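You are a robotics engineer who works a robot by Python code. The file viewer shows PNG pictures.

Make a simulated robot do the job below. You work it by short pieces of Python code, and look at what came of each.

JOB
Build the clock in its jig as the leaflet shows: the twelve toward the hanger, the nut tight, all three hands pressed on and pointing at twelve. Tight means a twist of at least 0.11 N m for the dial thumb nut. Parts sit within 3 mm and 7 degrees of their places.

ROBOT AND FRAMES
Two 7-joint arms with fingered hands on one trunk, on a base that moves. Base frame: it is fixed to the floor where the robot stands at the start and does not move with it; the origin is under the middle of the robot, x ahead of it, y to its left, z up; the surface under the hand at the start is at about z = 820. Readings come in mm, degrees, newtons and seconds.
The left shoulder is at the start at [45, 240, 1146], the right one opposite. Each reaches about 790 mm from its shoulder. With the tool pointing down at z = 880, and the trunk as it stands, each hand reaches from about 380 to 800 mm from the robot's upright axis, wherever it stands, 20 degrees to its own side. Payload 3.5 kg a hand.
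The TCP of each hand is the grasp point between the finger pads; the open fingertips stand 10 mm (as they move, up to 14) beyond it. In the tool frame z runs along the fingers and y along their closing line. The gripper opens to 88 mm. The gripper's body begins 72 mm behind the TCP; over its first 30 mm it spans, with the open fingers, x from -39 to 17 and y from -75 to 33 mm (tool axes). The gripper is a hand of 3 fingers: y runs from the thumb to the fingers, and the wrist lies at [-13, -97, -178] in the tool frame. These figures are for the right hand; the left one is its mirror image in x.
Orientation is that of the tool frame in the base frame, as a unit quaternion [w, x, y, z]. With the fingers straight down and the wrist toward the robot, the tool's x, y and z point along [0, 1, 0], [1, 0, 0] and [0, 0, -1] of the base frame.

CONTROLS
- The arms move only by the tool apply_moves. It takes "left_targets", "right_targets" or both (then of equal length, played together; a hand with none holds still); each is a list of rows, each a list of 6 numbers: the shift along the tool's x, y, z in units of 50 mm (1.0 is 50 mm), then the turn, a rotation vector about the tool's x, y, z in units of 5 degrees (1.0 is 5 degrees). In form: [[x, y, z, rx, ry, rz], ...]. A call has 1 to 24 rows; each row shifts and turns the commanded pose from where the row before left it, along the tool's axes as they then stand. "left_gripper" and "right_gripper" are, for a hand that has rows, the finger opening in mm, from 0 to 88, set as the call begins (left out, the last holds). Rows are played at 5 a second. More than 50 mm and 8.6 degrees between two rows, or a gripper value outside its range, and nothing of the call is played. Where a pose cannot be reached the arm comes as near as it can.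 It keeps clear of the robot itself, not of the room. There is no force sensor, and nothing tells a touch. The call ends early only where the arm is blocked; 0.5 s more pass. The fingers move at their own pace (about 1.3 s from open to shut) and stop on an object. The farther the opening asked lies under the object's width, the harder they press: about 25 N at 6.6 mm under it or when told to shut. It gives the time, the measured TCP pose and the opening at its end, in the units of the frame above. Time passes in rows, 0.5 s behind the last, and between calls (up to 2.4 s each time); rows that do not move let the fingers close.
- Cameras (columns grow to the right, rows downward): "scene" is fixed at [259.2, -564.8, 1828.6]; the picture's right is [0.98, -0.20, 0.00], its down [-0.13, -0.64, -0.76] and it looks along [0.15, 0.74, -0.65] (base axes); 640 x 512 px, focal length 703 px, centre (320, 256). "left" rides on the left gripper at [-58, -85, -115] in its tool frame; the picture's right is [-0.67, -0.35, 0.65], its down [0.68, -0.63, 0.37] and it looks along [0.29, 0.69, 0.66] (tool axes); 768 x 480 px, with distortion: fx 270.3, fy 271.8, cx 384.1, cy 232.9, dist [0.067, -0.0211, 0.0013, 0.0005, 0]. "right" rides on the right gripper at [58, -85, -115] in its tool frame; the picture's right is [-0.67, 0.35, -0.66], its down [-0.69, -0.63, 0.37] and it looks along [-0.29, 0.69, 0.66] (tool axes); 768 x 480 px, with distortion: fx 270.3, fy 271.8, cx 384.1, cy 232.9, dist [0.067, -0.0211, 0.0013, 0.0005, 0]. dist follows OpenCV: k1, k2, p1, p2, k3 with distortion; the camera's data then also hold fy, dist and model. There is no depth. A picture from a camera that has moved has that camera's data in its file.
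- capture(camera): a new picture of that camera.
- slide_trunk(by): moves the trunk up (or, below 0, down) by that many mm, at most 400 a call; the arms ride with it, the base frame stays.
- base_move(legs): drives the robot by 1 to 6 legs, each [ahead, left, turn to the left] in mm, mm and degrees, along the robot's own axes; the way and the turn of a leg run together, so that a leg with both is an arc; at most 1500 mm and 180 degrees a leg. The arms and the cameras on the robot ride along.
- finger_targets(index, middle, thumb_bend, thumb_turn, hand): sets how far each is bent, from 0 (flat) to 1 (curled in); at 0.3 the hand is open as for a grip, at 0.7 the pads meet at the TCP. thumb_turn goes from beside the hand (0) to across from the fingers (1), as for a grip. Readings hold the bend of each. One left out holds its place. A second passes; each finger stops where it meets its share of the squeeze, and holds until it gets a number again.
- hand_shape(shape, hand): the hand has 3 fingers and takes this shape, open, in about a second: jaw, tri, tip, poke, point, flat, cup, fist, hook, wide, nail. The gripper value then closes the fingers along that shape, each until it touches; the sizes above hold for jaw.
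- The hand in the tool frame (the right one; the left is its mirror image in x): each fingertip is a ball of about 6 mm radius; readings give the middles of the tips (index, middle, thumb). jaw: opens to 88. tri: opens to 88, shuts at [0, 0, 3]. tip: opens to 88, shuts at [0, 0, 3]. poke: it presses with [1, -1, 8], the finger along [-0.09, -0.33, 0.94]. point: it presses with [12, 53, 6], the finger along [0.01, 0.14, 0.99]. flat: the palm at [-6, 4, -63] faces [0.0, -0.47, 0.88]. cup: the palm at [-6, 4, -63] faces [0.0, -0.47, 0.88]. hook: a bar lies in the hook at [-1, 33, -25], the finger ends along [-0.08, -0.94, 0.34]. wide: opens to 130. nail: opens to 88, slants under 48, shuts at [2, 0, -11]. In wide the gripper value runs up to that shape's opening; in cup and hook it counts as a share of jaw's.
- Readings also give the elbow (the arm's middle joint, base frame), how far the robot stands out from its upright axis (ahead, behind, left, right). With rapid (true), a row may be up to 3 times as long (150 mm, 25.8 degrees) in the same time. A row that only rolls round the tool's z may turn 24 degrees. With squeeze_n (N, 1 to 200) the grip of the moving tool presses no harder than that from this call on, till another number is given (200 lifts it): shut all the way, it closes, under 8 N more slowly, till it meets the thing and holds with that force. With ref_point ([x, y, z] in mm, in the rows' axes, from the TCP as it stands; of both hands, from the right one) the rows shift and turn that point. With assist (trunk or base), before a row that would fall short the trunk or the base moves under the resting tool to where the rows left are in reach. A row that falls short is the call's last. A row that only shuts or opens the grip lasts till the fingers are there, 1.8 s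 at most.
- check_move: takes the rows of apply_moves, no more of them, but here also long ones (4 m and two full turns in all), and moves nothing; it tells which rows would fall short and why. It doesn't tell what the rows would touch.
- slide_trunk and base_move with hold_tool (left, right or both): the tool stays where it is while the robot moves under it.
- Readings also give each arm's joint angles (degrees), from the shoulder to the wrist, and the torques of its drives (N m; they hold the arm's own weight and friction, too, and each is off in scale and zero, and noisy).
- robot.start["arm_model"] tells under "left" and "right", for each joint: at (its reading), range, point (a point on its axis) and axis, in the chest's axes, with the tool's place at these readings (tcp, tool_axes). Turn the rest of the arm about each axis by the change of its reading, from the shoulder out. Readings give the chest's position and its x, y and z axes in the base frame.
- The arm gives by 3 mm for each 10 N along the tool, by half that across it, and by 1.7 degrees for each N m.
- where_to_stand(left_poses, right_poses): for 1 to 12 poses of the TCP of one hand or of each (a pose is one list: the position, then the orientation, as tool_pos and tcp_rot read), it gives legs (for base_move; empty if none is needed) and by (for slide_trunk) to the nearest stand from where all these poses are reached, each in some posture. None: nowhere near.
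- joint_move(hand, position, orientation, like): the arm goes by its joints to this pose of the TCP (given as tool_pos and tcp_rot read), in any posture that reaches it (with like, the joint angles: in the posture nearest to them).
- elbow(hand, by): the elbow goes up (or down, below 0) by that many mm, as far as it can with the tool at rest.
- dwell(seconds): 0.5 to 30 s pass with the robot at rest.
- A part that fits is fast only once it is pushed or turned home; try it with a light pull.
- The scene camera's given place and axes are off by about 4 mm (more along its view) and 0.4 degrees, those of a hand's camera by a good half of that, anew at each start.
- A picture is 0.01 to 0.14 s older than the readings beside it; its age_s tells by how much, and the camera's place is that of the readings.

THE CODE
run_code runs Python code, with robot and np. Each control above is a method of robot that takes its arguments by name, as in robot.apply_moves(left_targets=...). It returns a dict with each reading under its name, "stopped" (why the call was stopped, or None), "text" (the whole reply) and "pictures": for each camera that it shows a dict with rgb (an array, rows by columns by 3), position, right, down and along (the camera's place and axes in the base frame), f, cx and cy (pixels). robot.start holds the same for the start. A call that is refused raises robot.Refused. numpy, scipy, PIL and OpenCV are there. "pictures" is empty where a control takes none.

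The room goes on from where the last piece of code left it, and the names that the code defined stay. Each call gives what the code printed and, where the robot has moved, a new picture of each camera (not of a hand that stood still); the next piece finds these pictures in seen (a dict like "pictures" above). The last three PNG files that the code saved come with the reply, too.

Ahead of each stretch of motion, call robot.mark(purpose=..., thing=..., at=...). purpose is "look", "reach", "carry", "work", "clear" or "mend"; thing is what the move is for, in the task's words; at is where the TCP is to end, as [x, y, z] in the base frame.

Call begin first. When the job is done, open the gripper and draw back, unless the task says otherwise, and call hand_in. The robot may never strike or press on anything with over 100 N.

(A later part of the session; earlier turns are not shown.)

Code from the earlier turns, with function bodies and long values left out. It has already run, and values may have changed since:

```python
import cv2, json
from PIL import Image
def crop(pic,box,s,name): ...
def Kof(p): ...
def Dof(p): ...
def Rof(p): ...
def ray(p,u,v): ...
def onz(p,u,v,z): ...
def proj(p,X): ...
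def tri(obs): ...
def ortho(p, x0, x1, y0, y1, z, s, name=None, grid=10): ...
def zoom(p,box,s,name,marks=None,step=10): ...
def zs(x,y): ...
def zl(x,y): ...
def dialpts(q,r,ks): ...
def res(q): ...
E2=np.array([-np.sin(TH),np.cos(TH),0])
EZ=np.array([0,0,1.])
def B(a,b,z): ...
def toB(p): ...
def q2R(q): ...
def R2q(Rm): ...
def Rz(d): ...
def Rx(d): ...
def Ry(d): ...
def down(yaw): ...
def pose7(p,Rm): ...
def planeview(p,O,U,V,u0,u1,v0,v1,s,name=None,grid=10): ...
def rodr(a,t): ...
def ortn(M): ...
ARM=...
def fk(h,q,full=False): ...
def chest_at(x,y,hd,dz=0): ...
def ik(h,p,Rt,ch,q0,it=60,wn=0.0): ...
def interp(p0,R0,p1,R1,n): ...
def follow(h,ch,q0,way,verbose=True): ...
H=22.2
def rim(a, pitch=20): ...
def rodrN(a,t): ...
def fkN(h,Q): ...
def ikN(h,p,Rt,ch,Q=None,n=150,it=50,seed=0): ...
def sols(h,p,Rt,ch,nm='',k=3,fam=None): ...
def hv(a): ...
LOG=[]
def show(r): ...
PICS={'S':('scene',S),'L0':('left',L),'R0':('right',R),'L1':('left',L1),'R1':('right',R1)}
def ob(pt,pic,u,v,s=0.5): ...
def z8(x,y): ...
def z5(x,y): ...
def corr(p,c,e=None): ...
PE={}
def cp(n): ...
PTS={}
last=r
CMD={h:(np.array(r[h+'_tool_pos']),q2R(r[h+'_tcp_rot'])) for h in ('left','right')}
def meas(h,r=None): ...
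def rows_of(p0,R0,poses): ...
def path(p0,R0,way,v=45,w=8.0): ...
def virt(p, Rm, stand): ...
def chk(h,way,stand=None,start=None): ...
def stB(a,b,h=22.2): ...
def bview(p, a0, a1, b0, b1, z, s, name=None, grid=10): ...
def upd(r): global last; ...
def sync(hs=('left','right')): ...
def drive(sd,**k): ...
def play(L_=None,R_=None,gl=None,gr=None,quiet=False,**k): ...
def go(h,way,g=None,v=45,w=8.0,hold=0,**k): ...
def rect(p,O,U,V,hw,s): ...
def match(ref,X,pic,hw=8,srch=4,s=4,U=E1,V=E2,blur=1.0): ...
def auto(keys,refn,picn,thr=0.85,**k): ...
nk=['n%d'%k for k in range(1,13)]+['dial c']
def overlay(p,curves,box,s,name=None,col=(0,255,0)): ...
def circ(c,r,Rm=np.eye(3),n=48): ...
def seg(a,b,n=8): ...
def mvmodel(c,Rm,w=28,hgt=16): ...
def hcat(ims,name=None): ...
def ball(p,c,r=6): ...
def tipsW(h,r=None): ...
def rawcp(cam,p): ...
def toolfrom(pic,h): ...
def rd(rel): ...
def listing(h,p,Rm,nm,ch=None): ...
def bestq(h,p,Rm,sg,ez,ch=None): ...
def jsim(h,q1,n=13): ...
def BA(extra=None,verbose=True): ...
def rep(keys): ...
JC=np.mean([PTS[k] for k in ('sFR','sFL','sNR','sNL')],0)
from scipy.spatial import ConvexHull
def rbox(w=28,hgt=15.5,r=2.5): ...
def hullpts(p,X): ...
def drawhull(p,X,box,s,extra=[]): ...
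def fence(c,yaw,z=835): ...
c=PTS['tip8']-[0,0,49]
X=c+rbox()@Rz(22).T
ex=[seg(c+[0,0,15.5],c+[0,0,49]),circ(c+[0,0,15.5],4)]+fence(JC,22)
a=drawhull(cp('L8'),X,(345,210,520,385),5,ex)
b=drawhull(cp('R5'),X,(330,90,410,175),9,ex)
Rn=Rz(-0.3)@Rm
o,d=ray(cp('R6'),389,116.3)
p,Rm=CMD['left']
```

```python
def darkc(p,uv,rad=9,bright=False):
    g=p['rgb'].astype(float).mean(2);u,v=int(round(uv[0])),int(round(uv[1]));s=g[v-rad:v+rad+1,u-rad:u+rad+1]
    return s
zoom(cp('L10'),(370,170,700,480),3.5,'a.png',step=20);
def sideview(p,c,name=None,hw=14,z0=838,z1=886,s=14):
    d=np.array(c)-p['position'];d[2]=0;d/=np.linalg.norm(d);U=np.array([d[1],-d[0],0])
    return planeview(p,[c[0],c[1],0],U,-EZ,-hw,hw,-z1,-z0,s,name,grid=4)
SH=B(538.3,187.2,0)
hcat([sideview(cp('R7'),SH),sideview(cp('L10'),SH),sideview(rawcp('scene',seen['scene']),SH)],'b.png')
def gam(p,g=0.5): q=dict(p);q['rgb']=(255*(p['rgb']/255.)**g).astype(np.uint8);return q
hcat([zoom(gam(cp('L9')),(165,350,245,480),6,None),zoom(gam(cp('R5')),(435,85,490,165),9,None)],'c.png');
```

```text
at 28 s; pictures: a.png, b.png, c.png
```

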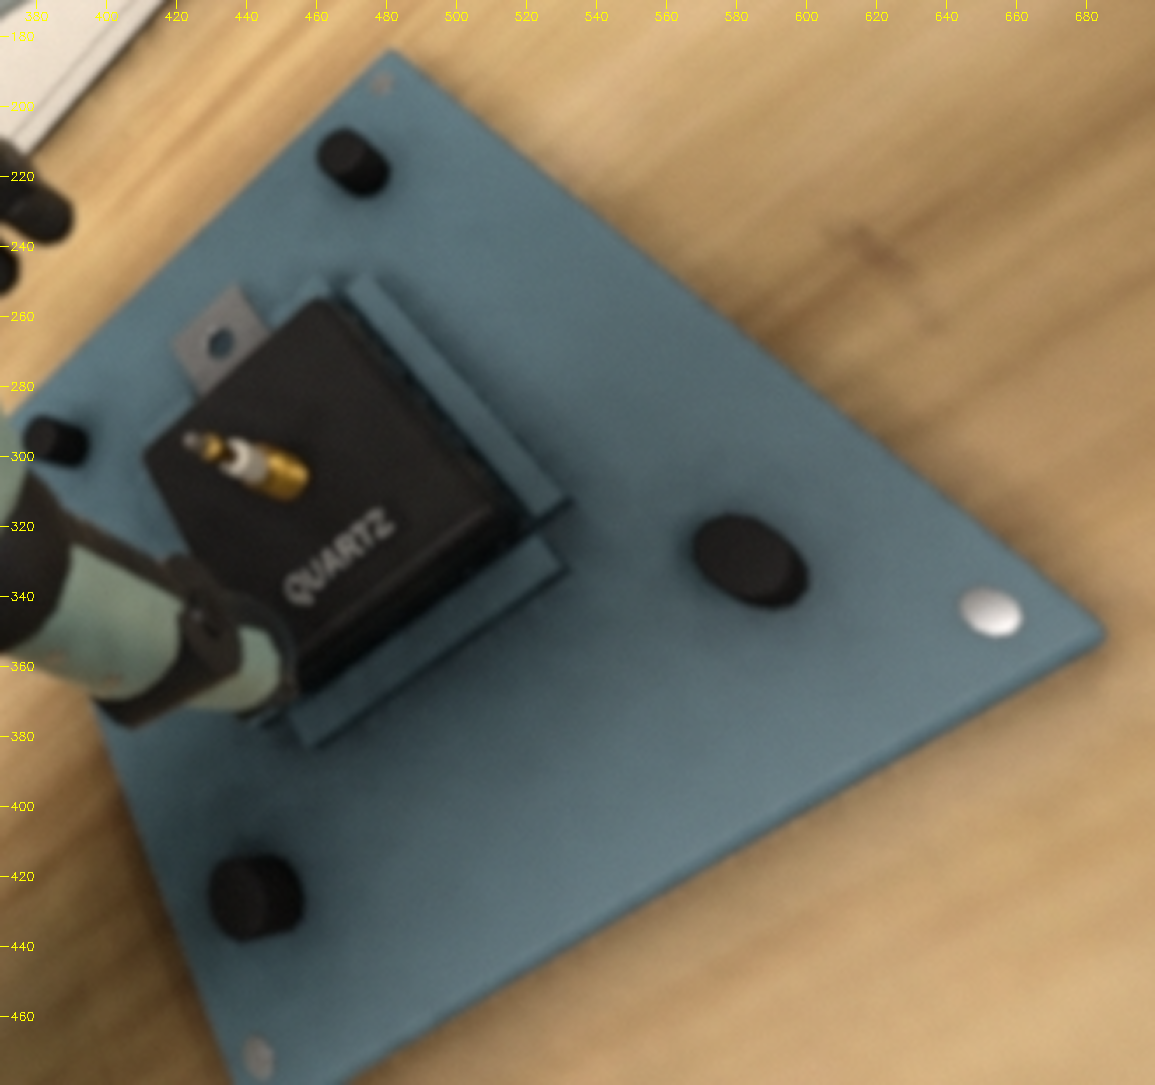

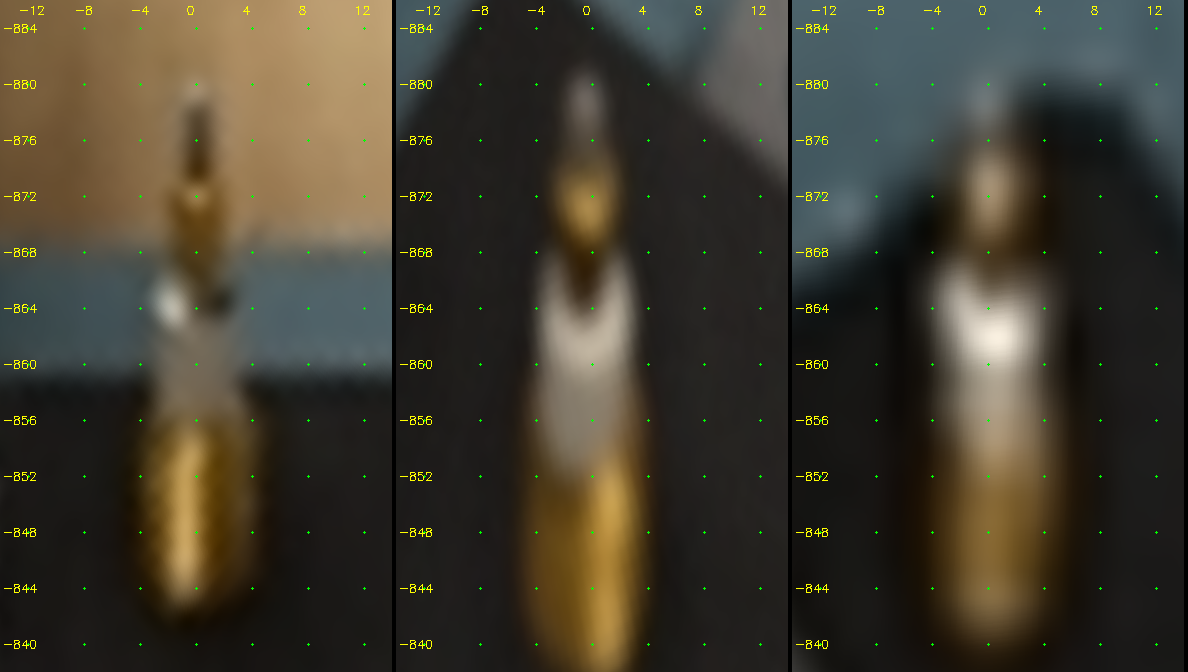

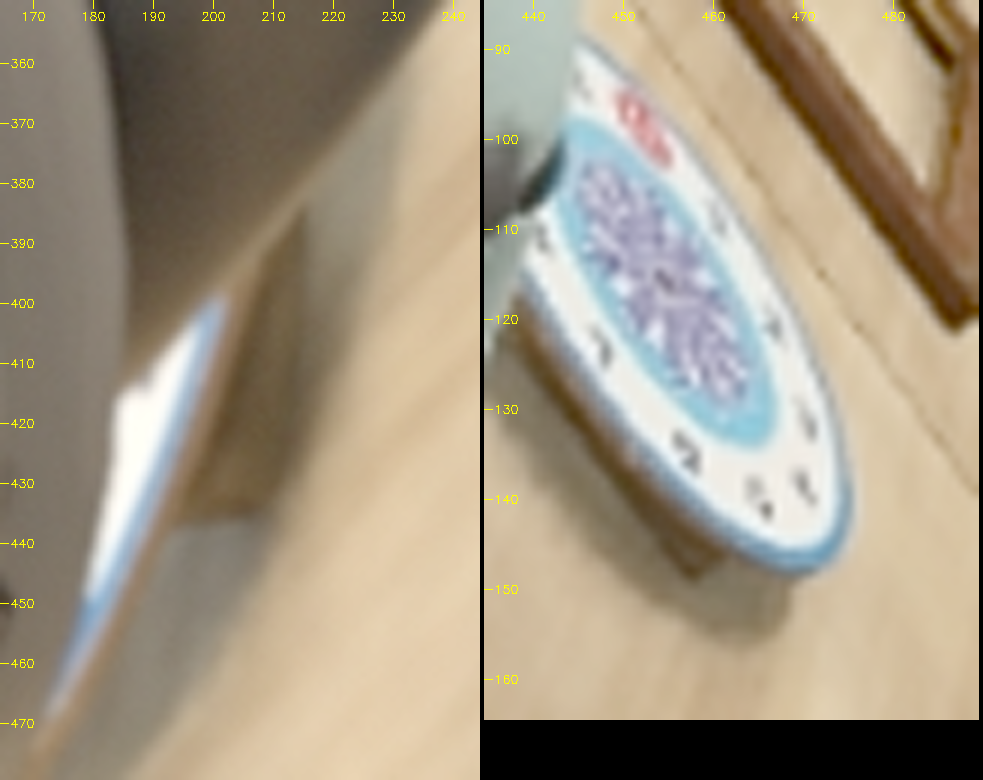

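```python
DIAL=PTS['dial c'].copy();Db=toB(DIAL)*[1,1,0]
for n,uv,z in [('L9',(209.5,435),822.5),('L9',(215,385),822.5),('L9',(193,437),838),('R5',(457.5,148.7),822.5),('R5',(461,146),822.5),('R5',(439,124),822.5),('R1',(55,86.5),822.5)]:
    print(n,uv,toB(onz(cp(n),*uv,z))-Db)
ims=[]
for n in ['R5','L9','L10','L8','L7','R3','R1','L1','S','L3','L6','R4']:
    p=gam(cp(n),0.45);o=bview(p,Db[0]-100,Db[0]+100,Db[1]-100,Db[1]+100,822.5,1.8,None,grid=0);cv2.putText(o,n,(5,15),0,0.6,(255,0,0),2)
    for a in range(-80,81,20):
        for b in range(-80,81,20): cv2.circle(o,(int((100+a)*1.8),int((100+b)*1.8)),1,(255,0,0),-1)
    ims.append(o[:358,:358])
Image.fromarray(np.vstack([hcat(ims[i:i+4]) for i in (0,4,8)])).save('a.png')
```

```text
L9 (209.5, 435) [-57.45 -41.96 822.5 ]
L9 (215, 385) [-11.92 -43.81 822.5 ]
L9 (193, 437) [-58.9  -45.82 838.  ]
R5 (457.5, 148.7) [ 53.55 -42.49 822.5 ]
R5 (461, 146) [ 59.98 -16.12 822.5 ]
R5 (439, 124) [-14.49 -42.04 822.5 ]
R1 (55, 86.5) [-55.01 -45.81 822.5 ]
at 28 s; pictures: a.png
```

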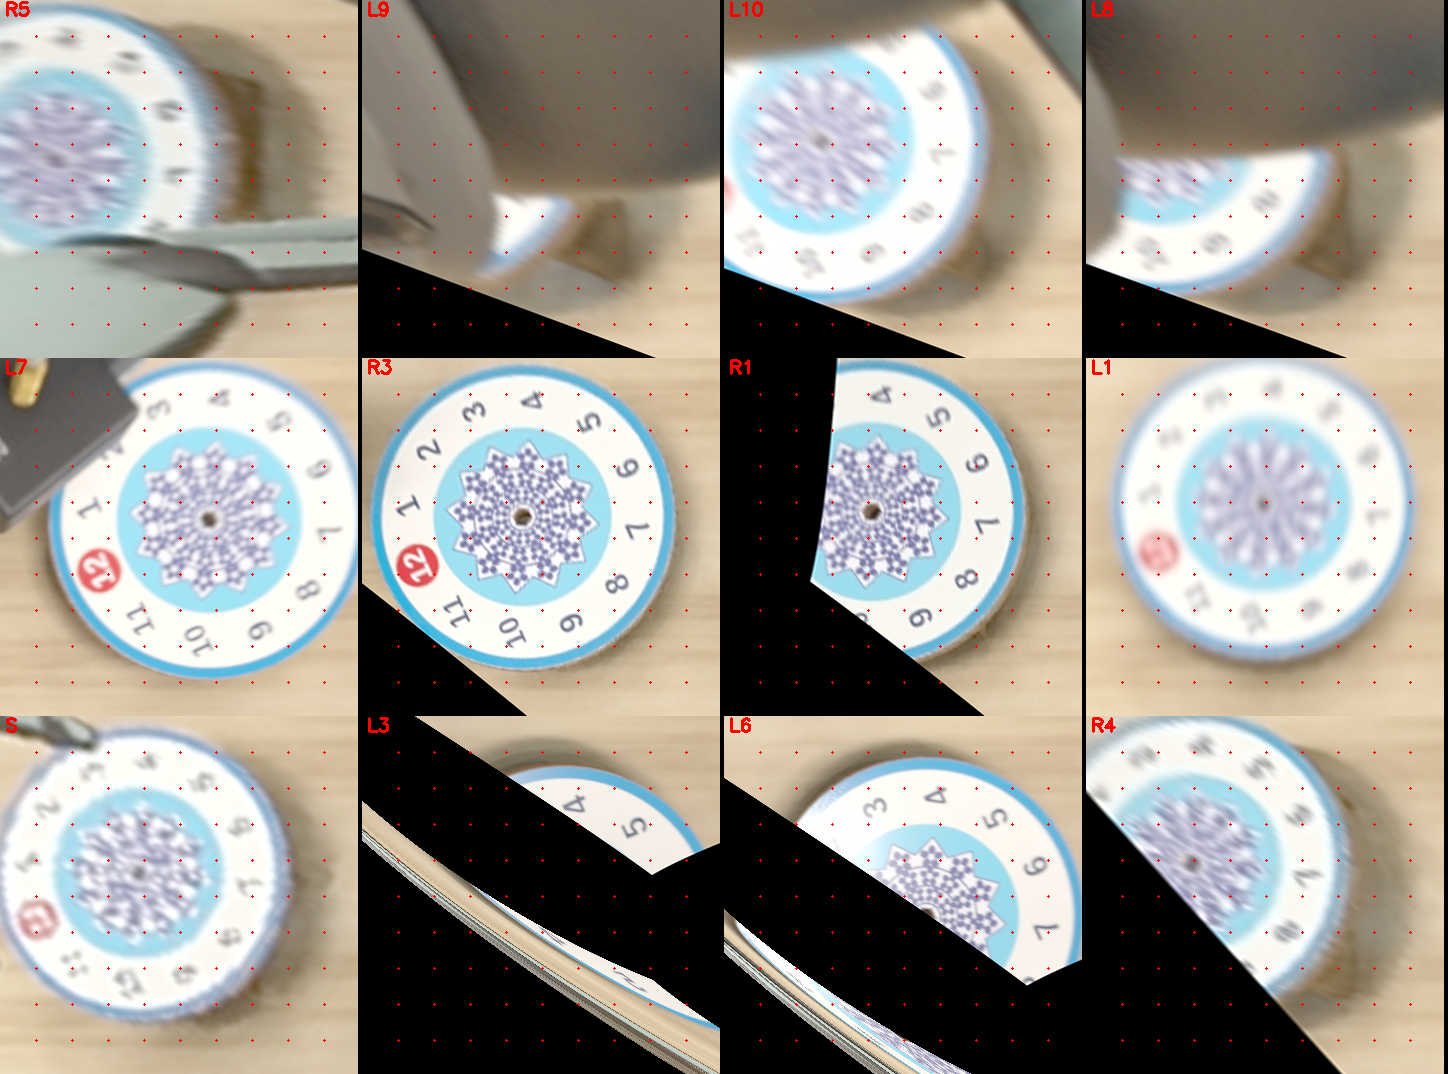

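```python
CH=(np.array(last['chest position']),ortn(np.array(last['chest axes']).T))
d=PTS['n12']-PTS['n6'];print(np.degrees(np.arctan2(d[1],d[0]))-22.0)
for pitch in (20,35):
  print('pitch',pitch)
  for t in np.linspace(0,1,5):
    a=5-115*t;c=DIAL*(1-t)+B(538,187,846)*t+[0,0,50*(0<t<1)]
    listing('left',c-68*hv(H+a),rim(H+a,pitch),'a=%4d'%a)
```

```text
115.00507718949262
pitch 20
a=   5 -1 950:[56, -99, -100] 1050:[57, -83, -84] 1150:[50, -66, -66] 1230:[39, -52, -43]
a=   5 1 
a= -23 -1 950:[75, -93, -128] 1050:[72, -75, -122] 1150:[62, -54, -110] 1230:[42, -37, -88]
a= -23 1 950:[-162, 95, -6] 1050:[-151, 75, 16] 1150:[-147, 53, 43] 1230:[-154, 39, 68]
a= -52 -1 950:[92, -102, -161] 1050:[89, -66, -161] 1150:[85, -44, -160] 1230:[75, -21, -152]
a= -52 1 950:[-148, 98, -41] 1050:[-128, 67, -18] 1150:[-117, 43, -2] 1230:[-116, 22, 16]
a= -81 -1 1050:[110, -74, 167] 1150:[119, -45, 153] 1230:[143, -25, 128]
a= -81 1 950:[-142, 108, -73] 1050:[-111, 74, -55] 1150:[-87, 48, -50] 1230:[-51, 26, -65]
a=-110 -1 950:[110, -118, 150] 1050:[125, -79, 134] 1150:[148, -54, 113] 1230:[-150, -45, 68]
a=-110 1 950:[-144, 114, -107] 1050:[-99, 78, -90] 1150:[-63, 55, -95] 1230:[6, 45, -136]
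pitch 35
a=   5 -1 950:[80, -122, -96] 1050:[82, -93, -91] 1150:[79, -65, -86] 1230:[74, -46, -79]
a=   5 1 1050:[-154, 93, 34] 1150:[-139, 70, 55] 1230:[-130, 47, 76]
a= -23 -1 950:[96, -126, -115] 1050:[93, -98, -117] 1150:[90, -73, -118] 1230:[86, -52, -117]
a= -23 1 1050:[-146, 98, 3] 1150:[-130, 72, 22] 1230:[-122, 52, 35]
a= -52 -1 950:[103, -126, -142] 1050:[100, -94, -148] 1150:[99, -70, -151] 1230:[98, -44, -156]
a= -52 1 950:[-162, 123, -47] 1050:[-136, 94, -24] 1150:[-119, 68, -9] 1230:[-105, 44, 1]
a= -81 -1 950:[111, -132, -164] 1230:[119, -47, 165]
a= -81 1 950:[-162, 129, -78] 1050:[-130, 98, -54] 1150:[-106, 69, -42] 1230:[-87, 48, -39]
a=-110 -1 950:[106, -122, 161] 1050:[113, -92, 152] 1150:[126, -62, 139] 1230:[162, -39, 108]
a=-110 1 950:[-162, 125, -105] 1050:[-121, 91, -82] 1150:[-88, 63, -75] 1230:[-45, 41, -88]
at 28 s; pictures: none, as the robot has not moved
```

```python
def tool_of(n):
    cam,p=PICS[n];q=cp(n)
    return None
rr=[x for x in LOG if abs(x['t']-24.1)<.06][0]
pl_,Rl_=meas('left',rr)
a=planeview(cp('R5'),pl_+Rl_[:,0]*-5,Rl_[:,1],Rl_[:,2],-70,80,-120,25,4.5)
pl_,Rl_=meas('left')
b=planeview(cp('R7'),pl_+Rl_[:,0]*-5,Rl_[:,1],Rl_[:,2],-70,80,-120,25,4.5)
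hcat([a,b],'a.png');print(rr['left_bend'],last['left_bend'])
```

```text
[0.49, 0.48, 0.48, 1.0] [0.38, 0.38, 0.38, 0.98]
at 28 s; pictures: a.png
```

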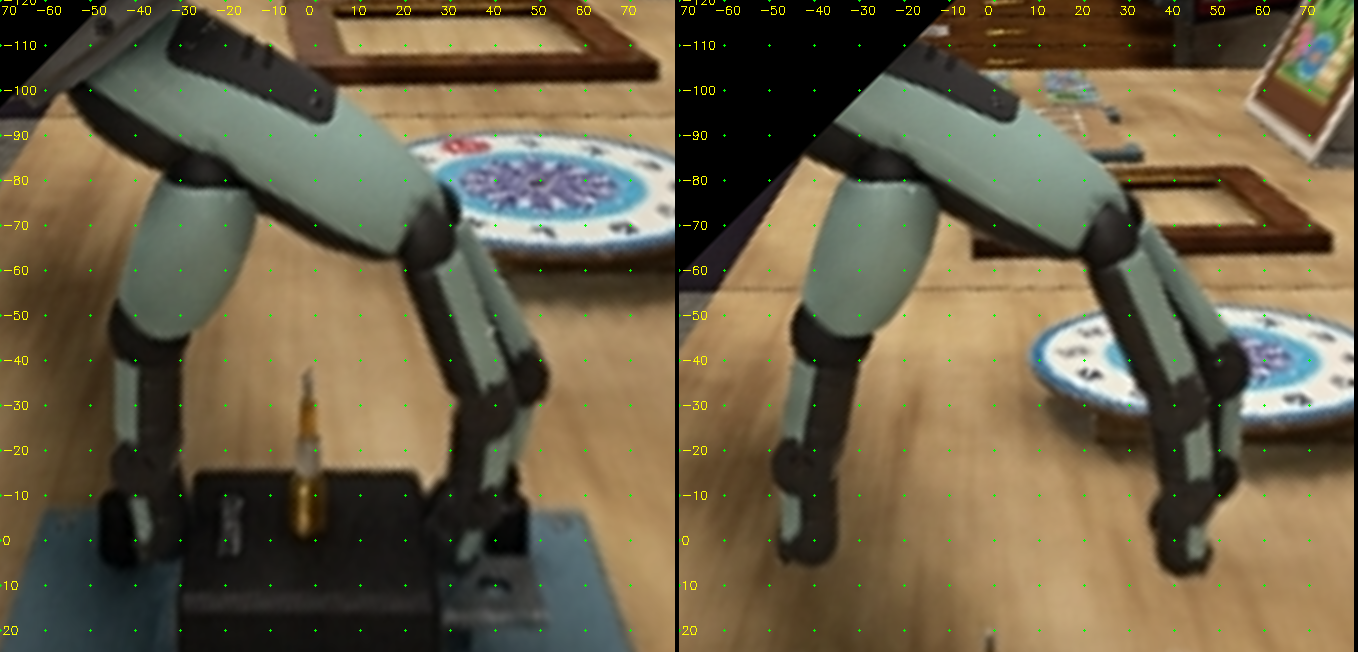

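```python
def listing2(h,p,Rm,nm,sg,ch=None):
    Q,err,pts=ikN(h,p,Rm,ch or CH,n=500,it=70);ok=(err<1)&(np.sign(Q[:,5])==sg)
    if not ok.any(): 
        m=np.sign(Q[:,5])==sg;print(nm,'none');return
    Q=Q[ok];pts=pts[ok];rng=ARM[h]['rng'];mar=np.minimum(Q-rng[:,0],rng[:,1]-Q).min(1)
    for s5 in(-1,1):
        m=np.where(np.sign(Q[:,4])==s5)[0]
        if len(m): i=m[np.argmax(mar[m])];print(nm,len(m),np.round(Q[i]).astype(int),'mar %.0f'%mar[i],'elz %.0f (%.0f..%.0f)'%(pts[i,3,2],pts[m,3,2].min(),pts[m,3,2].max()))
for a in (5,0,-5):
  for pitch in (20,25):
    for dr,dz in ((68,0),(120,30)):
        listing2('left',DIAL-dr*hv(H+a)+[0,0,dz],rim(H+a,pitch),'a%d p%d dr%d'%(a,pitch,dr),1)
```

```text
a5 p20 dr68 39 [ 16  -2  11 121 139 116 -41] mar 21 elz 846 (846..885)
a5 p20 dr120 37 [ 10  14   0 134 143 127 -30] mar 10 elz 849 (841..904)
a5 p25 dr68 53 [  93   72 -116  121 -155   56   85] mar 9 elz 1197 (1068..1258)
a5 p25 dr68 39 [ 18   6   7 119 139 126 -39] mar 25 elz 850 (850..890)
a5 p25 dr120 38 [  90   80 -110  134 -160   67   81] mar 4 elz 1199 (1120..1261)
a5 p25 dr120 35 [ 13  16   0 132 138 139 -36] mar 12 elz 854 (844..906)
a0 p20 dr68 35 [ 17  -3  15 121 142 116 -49] mar 20 elz 846 (846..871)
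a0 p20 dr120 34 [  9  13   5 134 148 126 -37] mar 10 elz 848 (841..879)
a0 p25 dr68 87 [  81   77 -102  121 -154   57   71] mar 10 elz 1170 (1038..1256)
a0 p25 dr68 36 [ 19   2  12 119 139 126 -50] mar 25 elz 849 (849..878)
a0 p25 dr120 64 [  68   85  -85  134 -158   69   64] mar 6 elz 1163 (1070..1265)
a0 p25 dr120 35 [ 12  22   2 132 151 133 -32] mar 12 elz 864 (844..889)
a-5 p20 dr68 40 [  51   78  -68  122 -160   62   53] mar 4 elz 1107 (1047..1168)
a-5 p20 dr68 49 [ 18  -4  20 120 145 118 -59] mar 19 elz 847 (846..1140)
a-5 p20 dr120 8 [  35   85  -51  134 -162   69   50] mar 2 elz 1113 (1100..1124)
a-5 p20 dr120 30 [  9  10  12 133 151 127 -49] mar 11 elz 845 (841..866)
a-5 p25 dr68 104 [  72   80  -92  120 -151   56   59] mar 13 elz 1156 (1008..1253)
a-5 p25 dr68 50 [ 20   1  17 119 141 127 -59] mar 23 elz 850 (850..1152)
a-5 p25 dr120 114 [  53   88  -69  133 -153   66   53] mar 11 elz 1148 (1025..1276)
a-5 p25 dr120 50 [ 13   8  13 131 140 141 -60] mar 13 elz 847 (844..1163)
at 28 s; pictures: none, as the robot has not moved
```

```python
for sd,dz in [(stB(60,100),0),(stB(20,130),0),(stB(60,150,35),0),(stB(60,100),-80)]:
    ch=chest_at(*sd,dz);print('stand',toB([sd[0],sd[1],0]),sd[2],dz)
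    for dr,dzz in ((68,0),(120,30)): listing2('left',DIAL-dr*hv(H+3)+[0,0,dzz],rim(H+3,20),'pick dr%d'%dr,1,ch)
    listing2('left',B(538,187,846)-68*hv(H-112),rim(H-112,20),'put',1,ch)
```

```text
stand [ 60. 100.   0.] 22.2 0
pick dr68 103 [  45   85  -63  113 -150   52   51] mar 14 elz 1127 (985..1222)
pick dr68 43 [ 25  -2  37 112 145 116 -65] mar 19 elz 860 (856..1162)
pick dr120 103 [  24   91  -41  126 -152   58   50] mar 12 elz 1138 (1000..1260)
pick dr120 37 [ 18   1  33 125 143 129 -67] mar 19 elz 850 (849..1182)
put 113 [  66   54  -68   76  -90   83 -111] mar 61 elz 1076 (946..1214)
put 26 [101 -10 132  76  61 117 159] mar 13 elz 1122 (924..1155)
stand [ 20. 130.   0.] 22.2 0
pick dr68 103 [  70   79  -90  107 -149   48   61] mar 15 elz 1151 (997..1240)
pick dr68 39 [ 30  -3  33 106 143 111 -59] mar 20 elz 871 (865..1162)
pick dr120 113 [  53   87  -69  121 -153   58   56] mar 11 elz 1147 (1019..1264)
pick dr120 45 [ 22   2  26 120 142 125 -59] mar 22 elz 856 (855..1180)
put 116 [  73   45  -73   62  -87   85 -115] mar 57 elz 1079 (969..1189)
put 22 [ 87 -14 103  62  73 134 165] mar 7 elz 1062 (952..1106)
stand [ 60. 150.   0.] 35 0
pick dr68 101 [  90   61 -110  105 -150   46   73] mar 14 elz 1173 (1015..1246)
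pick dr68 36 [ 29  -6  13 104 144 109 -50] mar 17 elz 870 (867..895)
pick dr120 63 [  82   72  -97  120 -155   58   65] mar 9 elz 1166 (1046..1258)
pick dr120 34 [ 22   1   7 118 143 123 -50] mar 21 elz 857 (857..882)
put 106 [  85   28  -90   56  -74   80 -117] mar 51 elz 1099 (981..1178)
put 13 [  59   -7   13   55  144  148 -165] mar 7 elz 968 (967..970)
stand [ 60. 100.   0.] 22.2 -80
pick dr68 118 [  45   92  -52  119 -139   60   41] mar 25 elz 1083 (917..1226)
pick dr68 46 [ 30   6  33 118 133 140 -72] mar 24 elz 796 (796..1163)
pick dr120 121 [ -43  120   29  126 -132   43   60] mar 18 elz 1183 (921..1266)
pick dr120 49 [ 114   -9  129  131  101   96 -133] mar 13 elz 1108 (792..1204)
put 119 [  64   56  -52   83 -103  100 -108] mar 61 elz 1000 (897..1191)
put 13 [107 -13 124  83  49 135 148] mar 10 elz 1072 (1020..1131)
at 28 s; pictures: none, as the robot has not moved
```

```python
sd=stB(55,100);ch=chest_at(*sd)
for y in (-20,0,45,90,135): listing2('right',B(538,187,855),rd(y),'R jig %d'%y,-1,ch)
for y in (0,90,120): listing2('right',B(545,-60,835),rd(y),'R tray %d'%y,-1,ch)
listing2('right',B(520,-160,835),rd(90),'R sec',-1,ch)
```

```text
R jig -20 113 [  72    4  -64   81   70 -131  144] mar 27 elz 1012 (926..1260)
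R jig 0 121 [ 91  16 -89  90  74 -95 130] mar 39 elz 1115 (910..1275)
R jig 45 121 [ 95  27 -97  93  66 -49  76] mar 50 elz 1149 (903..1278)
R jig 90 38 [ 118   14 -134   77 -148  -27  -88] mar 13 elz 1235 (1227..1247)
R jig 90 103 [ 86  26 -83  77 115 -50 -18] mar 49 elz 1104 (936..1199)
R jig 135 28 [ 107    4 -132   43 -152  -79  -91] mar 12 elz 1164 (1157..1172)
R jig 135 68 [  81    7  -60   43  135 -102  -58] mar 29 elz 1064 (1014..1113)
R tray 0 140 [  24    6  -10  115   35 -113   54] mar 29 elz 860 (857..1275)
R tray 90 40 [ 111   47 -141   90 -155  -36 -107] mar 6 elz 1239 (1165..1245)
R tray 90 93 [  40   32  -18   89  108 -109  -22] mar 55 elz 941 (898..1190)
R tray 120 34 [ 101  -17  125   76  -28 -132 -114] mar 6 elz 1115 (1076..1224)
R tray 120 70 [  51   34  -28   75  128 -123  -42] mar 36 elz 980 (935..1150)
R sec 43 [  94  -12  119   93   -7 -141 -101] mar 11 elz 1091 (1081..1242)
R sec 103 [  32   42   -9   92  119 -114  -28] mar 45 elz 949 (896..1189)
at 28 s; pictures: none, as the robot has not moved
```

```python
robot.mark(purpose='reach',thing='dial',at=list(DIAL-68*hv(H+3)))
drive(stB(55,105),hold_tool='left')
CH=(np.array(last['chest position']),ortn(np.array(last['chest axes']).T))
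PICS['R8']=('right',robot.capture(camera='right')['pictures']['right'])
def bestq2(h,p,Rm,s6,s5,ez):
    Q,err,pts=ikN(h,p,Rm,CH,n=600,it=70);m=np.where((err<1)&(np.sign(Q[:,5])==s6)&(np.sign(Q[:,4])==s5)&(Q[:,2]<20))[0];i=m[np.argmin(abs(pts[m,3,2]-ez))];return Q[i]
PP=(DIAL-125*hv(H+3)+[0,0,60],rim(H+3,30))
q1=bestq2('left',*PP,1,-1,1140);print(q1);jsim('left',q1,17)
```

```text
t 31.1 stopped None base [11.1, 123.8, 22.3] chest [27.1, 126.6, 1143.4]
left [428.5, 378.3, 903.3] yaw 22.3 z [-0.  0. -1.] w 70.2 q [54.7, 33.8, -45.0, 117.8, 70.8, -126.3, 110.4] el [156.5, 557.1, 983.2]
right [591.0, 71.9, 934.1] yaw 112.5 z [-0.  0. -1.] w 87.7 q [52.9, 58.9, -27.8, 84.1, 135.7, -105.3, -29.0] el [425.3, -200.6, 1056.6]
[  26.38   90.04  -30.32  124.5  -136.2    74.4    30.94]
[538. 186. 905.] z axis [-0.    0.01 -1.  ] wrist [ 442.  197. 1083.] elb [357. 453. 983.]
[569. 199. 915.] z axis [ 0.15 -0.06 -0.99] wrist [ 447.  218. 1076.] elb [348. 472. 984.]
[599. 213. 934.] z axis [ 0.31 -0.1  -0.94] wrist [ 451.  239. 1071.] elb [338. 490. 987.]
[623. 228. 959.] z axis [ 0.48 -0.12 -0.87] wrist [ 453.  260. 1066.] elb [328. 508. 991.]
[640. 241. 989.] z axis [ 0.63 -0.12 -0.76] wrist [ 455.  280. 1062.] elb [317. 524. 997.]
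[ 648.  251. 1019.] z axis [ 0.76 -0.12 -0.64] wrist [ 455.  301. 1058.] elb [ 306.  540. 1003.]
[ 646.  255. 1045.] z axis [ 0.86 -0.13 -0.5 ] wrist [ 454.  320. 1056.] elb [ 295.  555. 1010.]
[ 636.  254. 1063.] z axis [ 0.92 -0.15 -0.37] wrist [ 452.  339. 1054.] elb [ 283.  569. 1019.]
[ 620.  250. 1070.] z axis [ 0.95 -0.19 -0.26] wrist [ 449.  358. 1053.] elb [ 271.  582. 1028.]
[ 602.  246. 1063.] z axis [ 0.95 -0.24 -0.19] wrist [ 446.  376. 1053.] elb [ 259.  593. 1039.]
[ 583.  248. 1043.] z axis [ 0.94 -0.29 -0.16] wrist [ 442.  392. 1054.] elb [ 247.  604. 1050.]
[ 567.  258. 1013.] z axis [ 0.92 -0.33 -0.18] wrist [ 437.  408. 1056.] elb [ 236.  613. 1063.]
[553. 281. 978.] z axis [ 0.91 -0.35 -0.24] wrist [ 432.  423. 1059.] elb [ 224.  621. 1076.]
[542. 318. 945.] z axis [ 0.89 -0.32 -0.32] wrist [ 427.  437. 1062.] elb [ 214.  628. 1090.]
[533. 368. 918.] z axis [ 0.88 -0.24 -0.4 ] wrist [ 421.  450. 1066.] elb [ 204.  633. 1105.]
[524. 427. 903.] z axis [ 0.88 -0.12 -0.47] wrist [ 416.  461. 1071.] elb [ 194.  637. 1121.]
[515. 490. 903.] z axis [ 0.86  0.05 -0.5 ] wrist [ 410.  472. 1076.] elb [ 185.  640. 1137.]
at 31 s; pictures: scene, right
```

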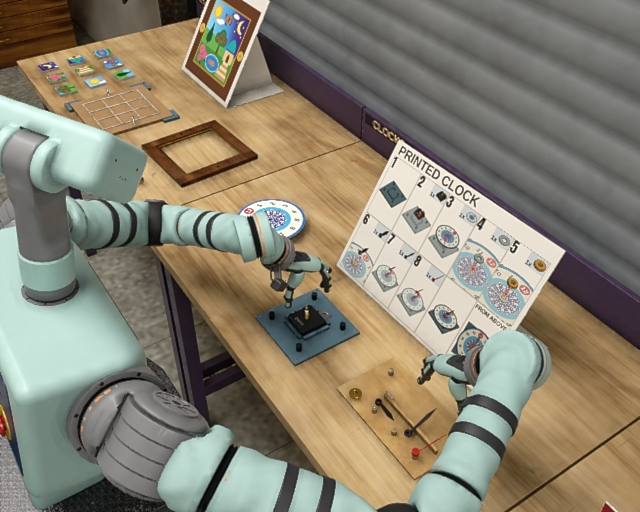

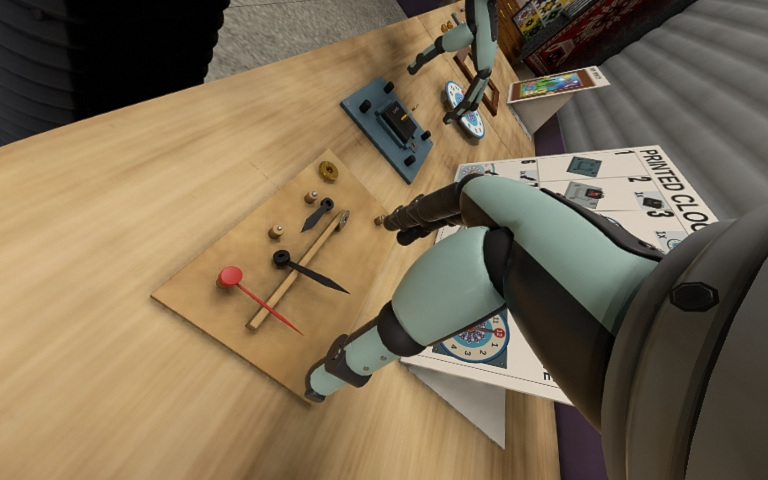

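```python
robot.mark(purpose='reach',thing='dial',at=list(DIAL-68*hv(H+3)))
r=robot.joint_move(hand='left',position=[float(v) for v in PP[0]],orientation=[float(v) for v in R2q(PP[1])],like=[float(v) for v in q1]);upd(r);show(r)
CMD['left']=PP;print(meas('left')[0]-PP[0])
def fing(h,**k):
    r=robot.finger_targets(hand=h,**k);upd(r);print(r['t'],r[h+'_bend'],r[h+'_fingertips'],r[h+'_gripper_width'],r[h+'_shape']);return r
r=fing('left',index=0.6,middle=0.6,thumb_bend=0.45)
```

```text
t 35.3 stopped None base [11.0, 124.0, 22.3] chest [27.0, 128.8, 1141.9]
left [292.2, 648.0, 904.0] yaw -154.5 z [ 0.78  0.37 -0.5 ] w 70.2 q [26.9, 90.3, -30.2, 125.4, -136.5, 75.2, 31.6] el [-71.1, 665.9, 1137.3]
right [590.6, 72.1, 934.2] yaw 112.5 z [-0.  0. -1.] w 87.7 q [53.1, 59.0, -27.7, 84.1, 135.9, -105.4, -28.8] el [424.6, -200.2, 1059.1]
[ 0.56 -0.08  0.52]
36.6 [0.59, 0.59, 0.46, 0.98] [[-5.3, 18.2, 3.3], [9.4, 18.1, 4.4], [-1.6, -33.5, 3.2]] 36.7 fingers
at 37 s; pictures: scene, left
```

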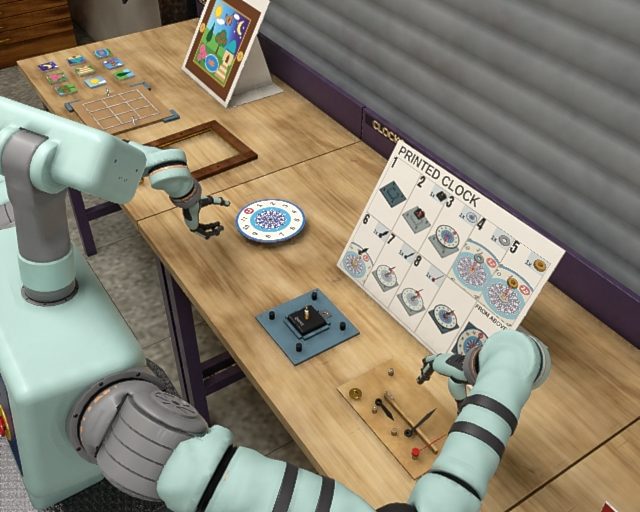

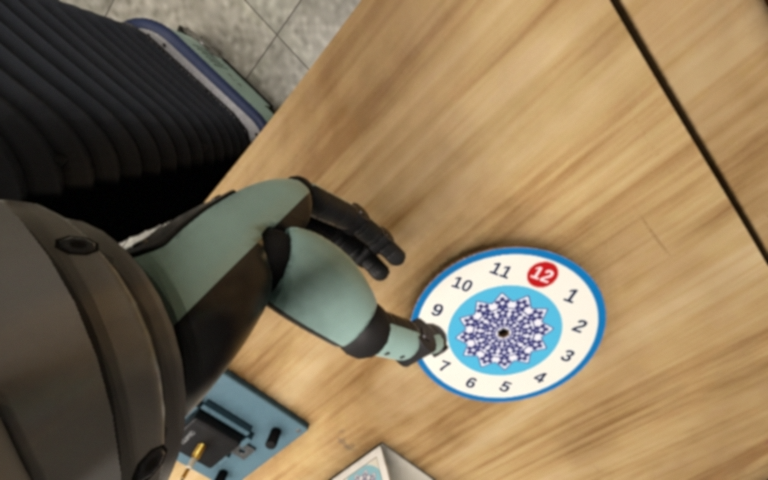

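```python
PICS['L11']=('left',seen['left'])
robot.mark(purpose='look',thing='dial',at=list(PP[0]))
r=fing('left',thumb_bend=0.82)
s_=robot.capture(camera='scene')['pictures']['scene'];r_=robot.capture(camera='right')['pictures']['right'];l_=robot.capture(camera='left')['pictures']['left']
pl_,Rl_=meas('left')
a=planeview(rawcp('scene',s_),pl_,Rl_[:,1],Rl_[:,2],-70,80,-120,25,4.5)
b=planeview(rawcp('right',r_),pl_,Rl_[:,1],Rl_[:,2],-70,80,-120,25,4.5)
hcat([a,b],'a.png');zoom(l_,(300,190,460,350),5,'b.png');
```

```text
37.8 [0.59, 0.6, 0.8, 1.0] [[-5.3, 18.2, 3.3], [8.7, 16.6, 3.2], [-6.1, 5.7, -4.4]] 0.0 fingers
at 38 s; pictures: scene, left, a.png, b.png
```

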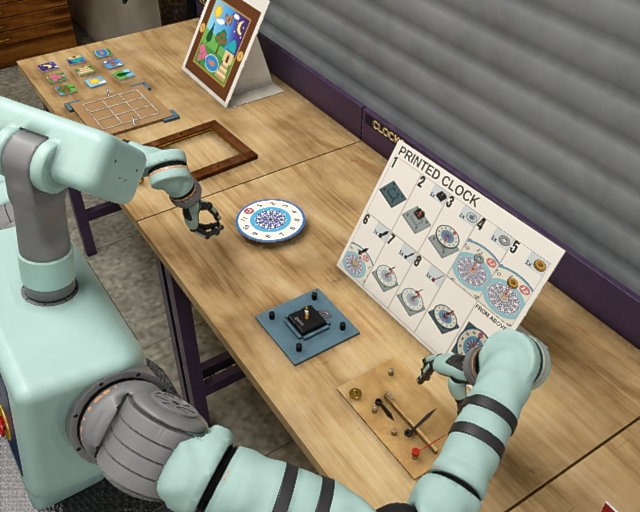

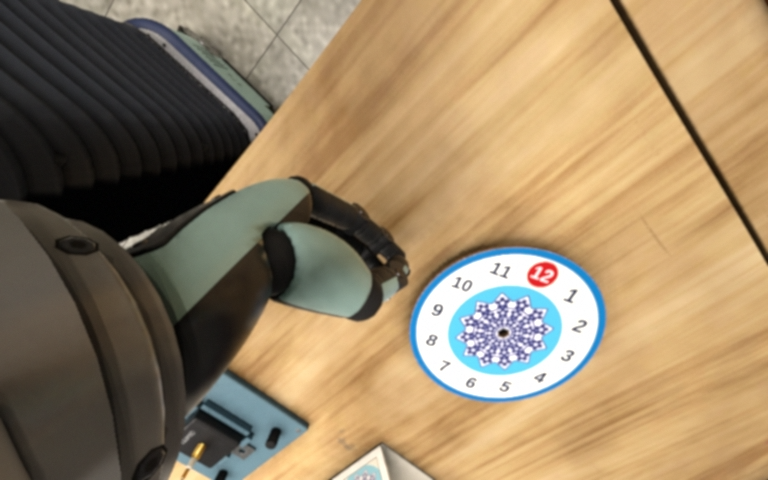

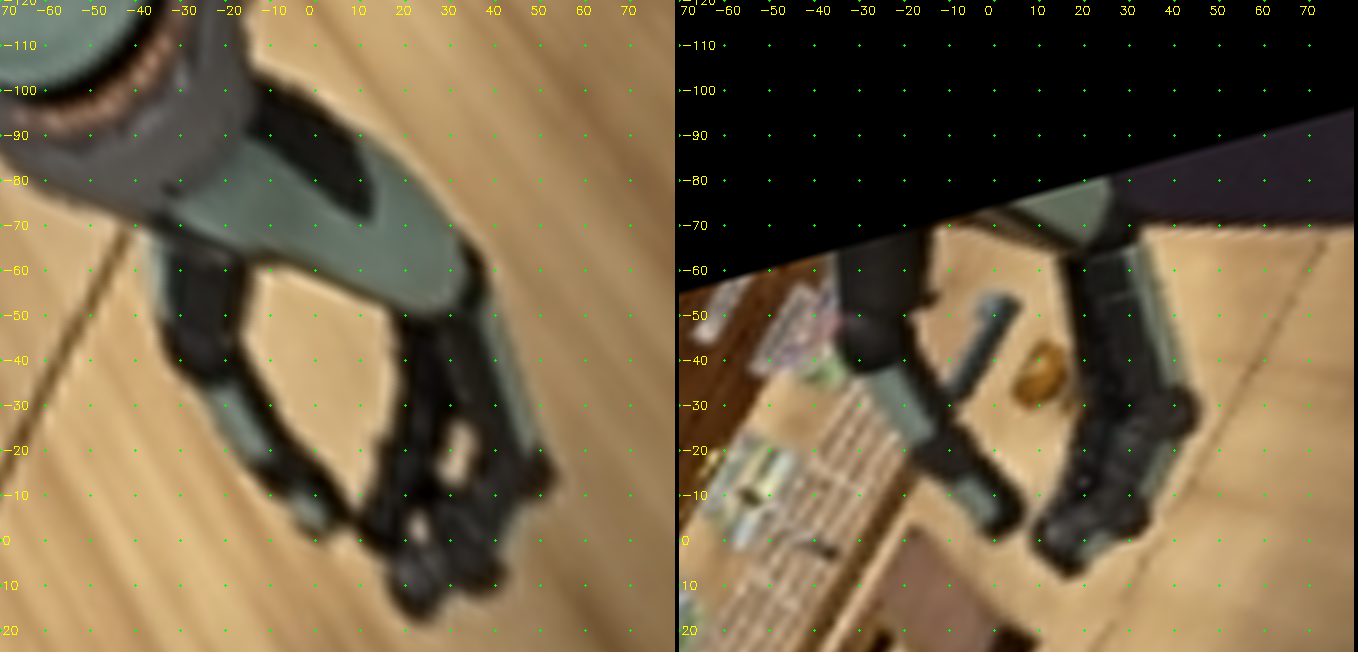

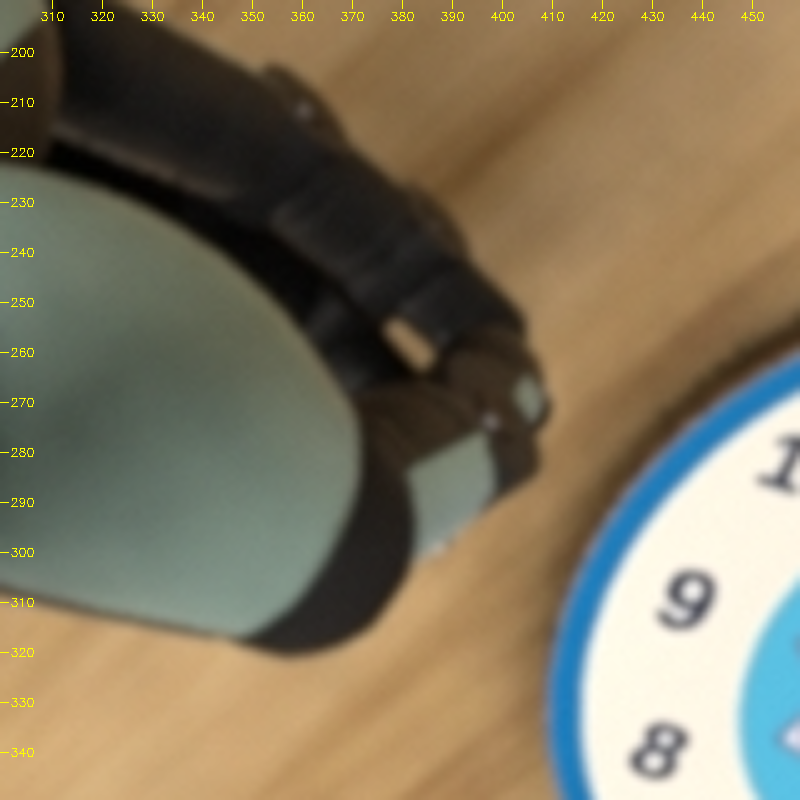

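```python
auto(nk,'L2','L11',0.8,hw=7,srch=4)
# wood-grain tie points on the bench top, to get its height
def tie(name,X,ref,others,**k):
    uv=proj(cp(ref),X)[0];got={}
    for n in others:
        m=match(cp(ref),X,cp(n),**k)
        if m and m[1]>0.8: got[n]=m
    print(name,{n:(m[2].round(1).tolist(),round(m[1],2)) for n,m in got.items()})
    if got:
        ob(name,ref,*uv,0.7)
        for n,m in got.items(): ob(name,n,*m[0],0.7)
tie('knot1',onz(cp('L8'),612,213,821),'L8',['L0','R1','R3','R5','L10','L9','R4'],hw=16,srch=5,s=2,blur=1.2)
tie('knot2',onz(cp('R3'),297,257,821),'R3',['L0','R2','L1','L2','L11','L7'],hw=16,srch=5,s=2,blur=1.2)
for k,uv in {'sFR':(478.3,193.5),'sNR':(652.7,344.3),'sNL':(443.3,471.5),'pFR':(467.3,213),'pNR':(580.3,327.3)}.items(): ob(k,'L10',*uv)
BA();rep([k for k in ['knot1','knot2','dial c','n12','n6','n3','n9','sNR','pNR'] if k in PTS])
DIAL=PTS['dial c'].copy()
def tipto(tip_w,tip_t,Rm): return np.array(tip_w)-Rm@np.array(tip_t)
for pitch in (12,16):
    Rm=rim(H+3,pitch);t0=DIAL*[1,1,0]+[0,0,831.5]
    chk('left',[(tipto(t0-95*hv(H+3),[2,43,3],Rm),Rm),(tipto(t0-68*hv(H+3),[2,43,3],Rm),Rm)])
```

```text
n1 L11 [-0.7  -0.72] 0.99; n2 L11 [-0.81 -0.72] 0.98; n3 L11 [-0.57 -0.96] 0.98; n5 L11 [-0.54 -0.78] 0.99; n6 L11 [-0.56 -0.74] 0.99; n9 L11 [-0.61 -0.48] 0.99; n10 L11 [-0.64 -0.51] 0.98; n12 L11 [-0.79 -0.75] 0.97; dial c L11 [-0.83 -0.53] 0.99; 
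knot1 {'L0': ([1.1, 0.2], 0.94), 'R5': ([0.5, -0.6], 0.98), 'L10': ([-0.2, -0.1], 0.97), 'L9': ([0.4, 0.5], 0.99), 'R4': ([-1.4, -1.4], 0.94)}
knot2 {'L0': ([-0.0, 0.2], 0.95), 'R2': ([-0.1, 0.7], 0.99), 'L1': ([-0.2, 0.1], 0.9), 'L2': ([-0.3, 0.6], 0.96), 'L11': ([-0.5, -1.0], 0.96), 'L7': ([-0.4, 0.9], 0.98)}
rms 0.3965499612020998 {'scene': array([-0.74, -1.48, -2.26, -0.11,  0.23, -0.15]), 'left': array([-1.68,  1.12,  0.71,  0.1 , -0.04,  0.07]), 'right': array([ 0.83,  1.38,  4.25, -0.18,  0.2 ,  0.05])}
knot1        [516.1   88.5  820.08] {'L8': 0.3, 'L0': 0.9, 'R5': 0.3, 'L10': 0.3, 'L9': 0.1, 'R4': 0.4}
knot2        [658.32 265.66 820.83] {'R3': 0.2, 'L0': 0.0, 'R2': 0.2, 'L1': 0.2, 'L2': 0.2, 'L11': 0.2, 'L7': 0.2}
dial c       [639.49 496.2  843.19] {'S': 0.2, 'L0': 0.0, 'L1': 0.1, 'R1': 0.1, 'L2': 0.1, 'R3': 0.1, 'L7': 0.1, 'L11': 0.1}
n12          [613.88 550.63 843.16] {'S': 0.2, 'L0': 0.3, 'L1': 0.2, 'L2': 0.1, 'R3': 0.1, 'L7': 0.0, 'L11': 0.1}
n6           [664.56 440.94 843.18] {'S': 0.1, 'L0': 0.2, 'L1': 0.1, 'R1': 0.2, 'L2': 0.0, 'R2': 0.1, 'R3': 0.0, 'L7': 0.1, 'L6': 0.1, 'L11': 0.0}
n3           [694.62 521.49 843.22] {'S': 0.1, 'L0': 0.1, 'L1': 0.1, 'L2': 0.1, 'R3': 0.1, 'L7': 0.1, 'L6': 0.1, 'L11': 0.1}
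n9           [584.45 471.06 843.11] {'S': 0.2, 'L0': 0.1, 'L1': 0.2, 'R1': 0.5, 'L2': 0.1, 'R3': 0.2, 'L7': 0.1, 'L11': 0.1}
sNR          [470.5  119.66 828.94] {'L0': 0.2, 'R1': 0.3, 'S': 0.5, 'L8': 0.2, 'R5': 0.4, 'R3': 0.2, 'L10': 0.4}
pNR          [488.1  136.66 842.94] {'R1': 0.3, 'L0': 0.5, 'L8': 0.2, 'R5': 0.0, 'R3': 0.1, 'L10': 0.5}
every row is in reach
left fingertips at the last pose, as now bent (base frame): [[345.0, 681.0, 856.0], [351.0, 668.0, 857.0], [340.0, 680.0, 869.0]]
every row is in reach
left fingertips at the last pose, as now bent (base frame): [[346.0, 681.0, 855.0], [353.0, 669.0, 856.0], [343.0, 681.0, 869.0]]
at 38 s; pictures: scene
```

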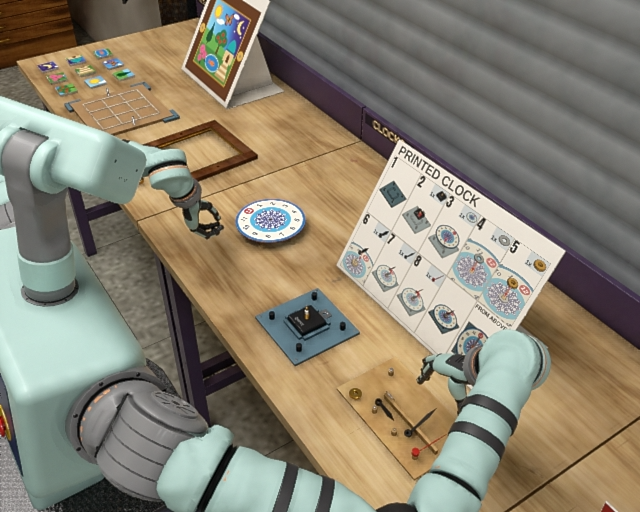

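```python
robot.mark(purpose='reach',thing='dial',at=list(DIAL-60*hv(H+3)+[0,0,30]))
r=fing('left',index=0.37,middle=0.37,thumb_bend=0.55)
tt=np.mean(r['left_fingertips'][:2],0);print(tt)
Rk=rim(H+3,16);t0=DIAL*[1,1,0]+[0,0,832.0];ad=hv(H+3)
r=go('left',[(tipto(t0-105*ad+[0,0,10],tt,Rk),Rk,22),(tipto(t0-92*ad,tt,Rk),Rk,8)],w=5,hold=1)
print(toB(tipsW('left')[0]),toB(tipsW('left')[1]))
PICS['L12']=('left',robot.capture(camera='left')['pictures']['left']);r_=robot.capture(camera='right')['pictures']['right'];s_=robot.capture(camera='scene')['pictures']['scene']
a=planeview(gam(rawcp('right',r_),.7),t0*[1,1,0],ad,-EZ,-190,-20,-900,-805,7);b=planeview(gam(rawcp('scene',s_),.7),t0*[1,1,0],ad,-EZ,-190,-20,-900,-805,7)
Image.fromarray(np.vstack([a,b])).save('a.png')
```

```text
39.1 [0.37, 0.37, 0.51, 0.99] [[-4.8, 42.2, 3.9], [9.9, 41.9, 3.5], [-2.2, -24.3, 2.4]] 50.0 fingers
[ 2.55 42.05  3.7 ]
t 40.5 chest [27.0, 128.8, 1141.9]
left [328.3 668.2 873.2] B [556.44 494.62 873.2 ] err [ 0.76  0.6  -0.24] rot err [ 0.02 -0.04  0.17] w 50.5 
   q [21.8, 80.9, -31.5, 120.4, -156.2, 64.0, 40.6] el [-68.6, 658.8, 1082.9] tips [[-4.8, 42.2, 3.9], [9.9, 41.9, 3.5], [-2.2, -24.3, 2.4]]
[548.33 498.98 831.55] [548.84 484.29 831.95]
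at 41 s; pictures: scene, left, a.png
```

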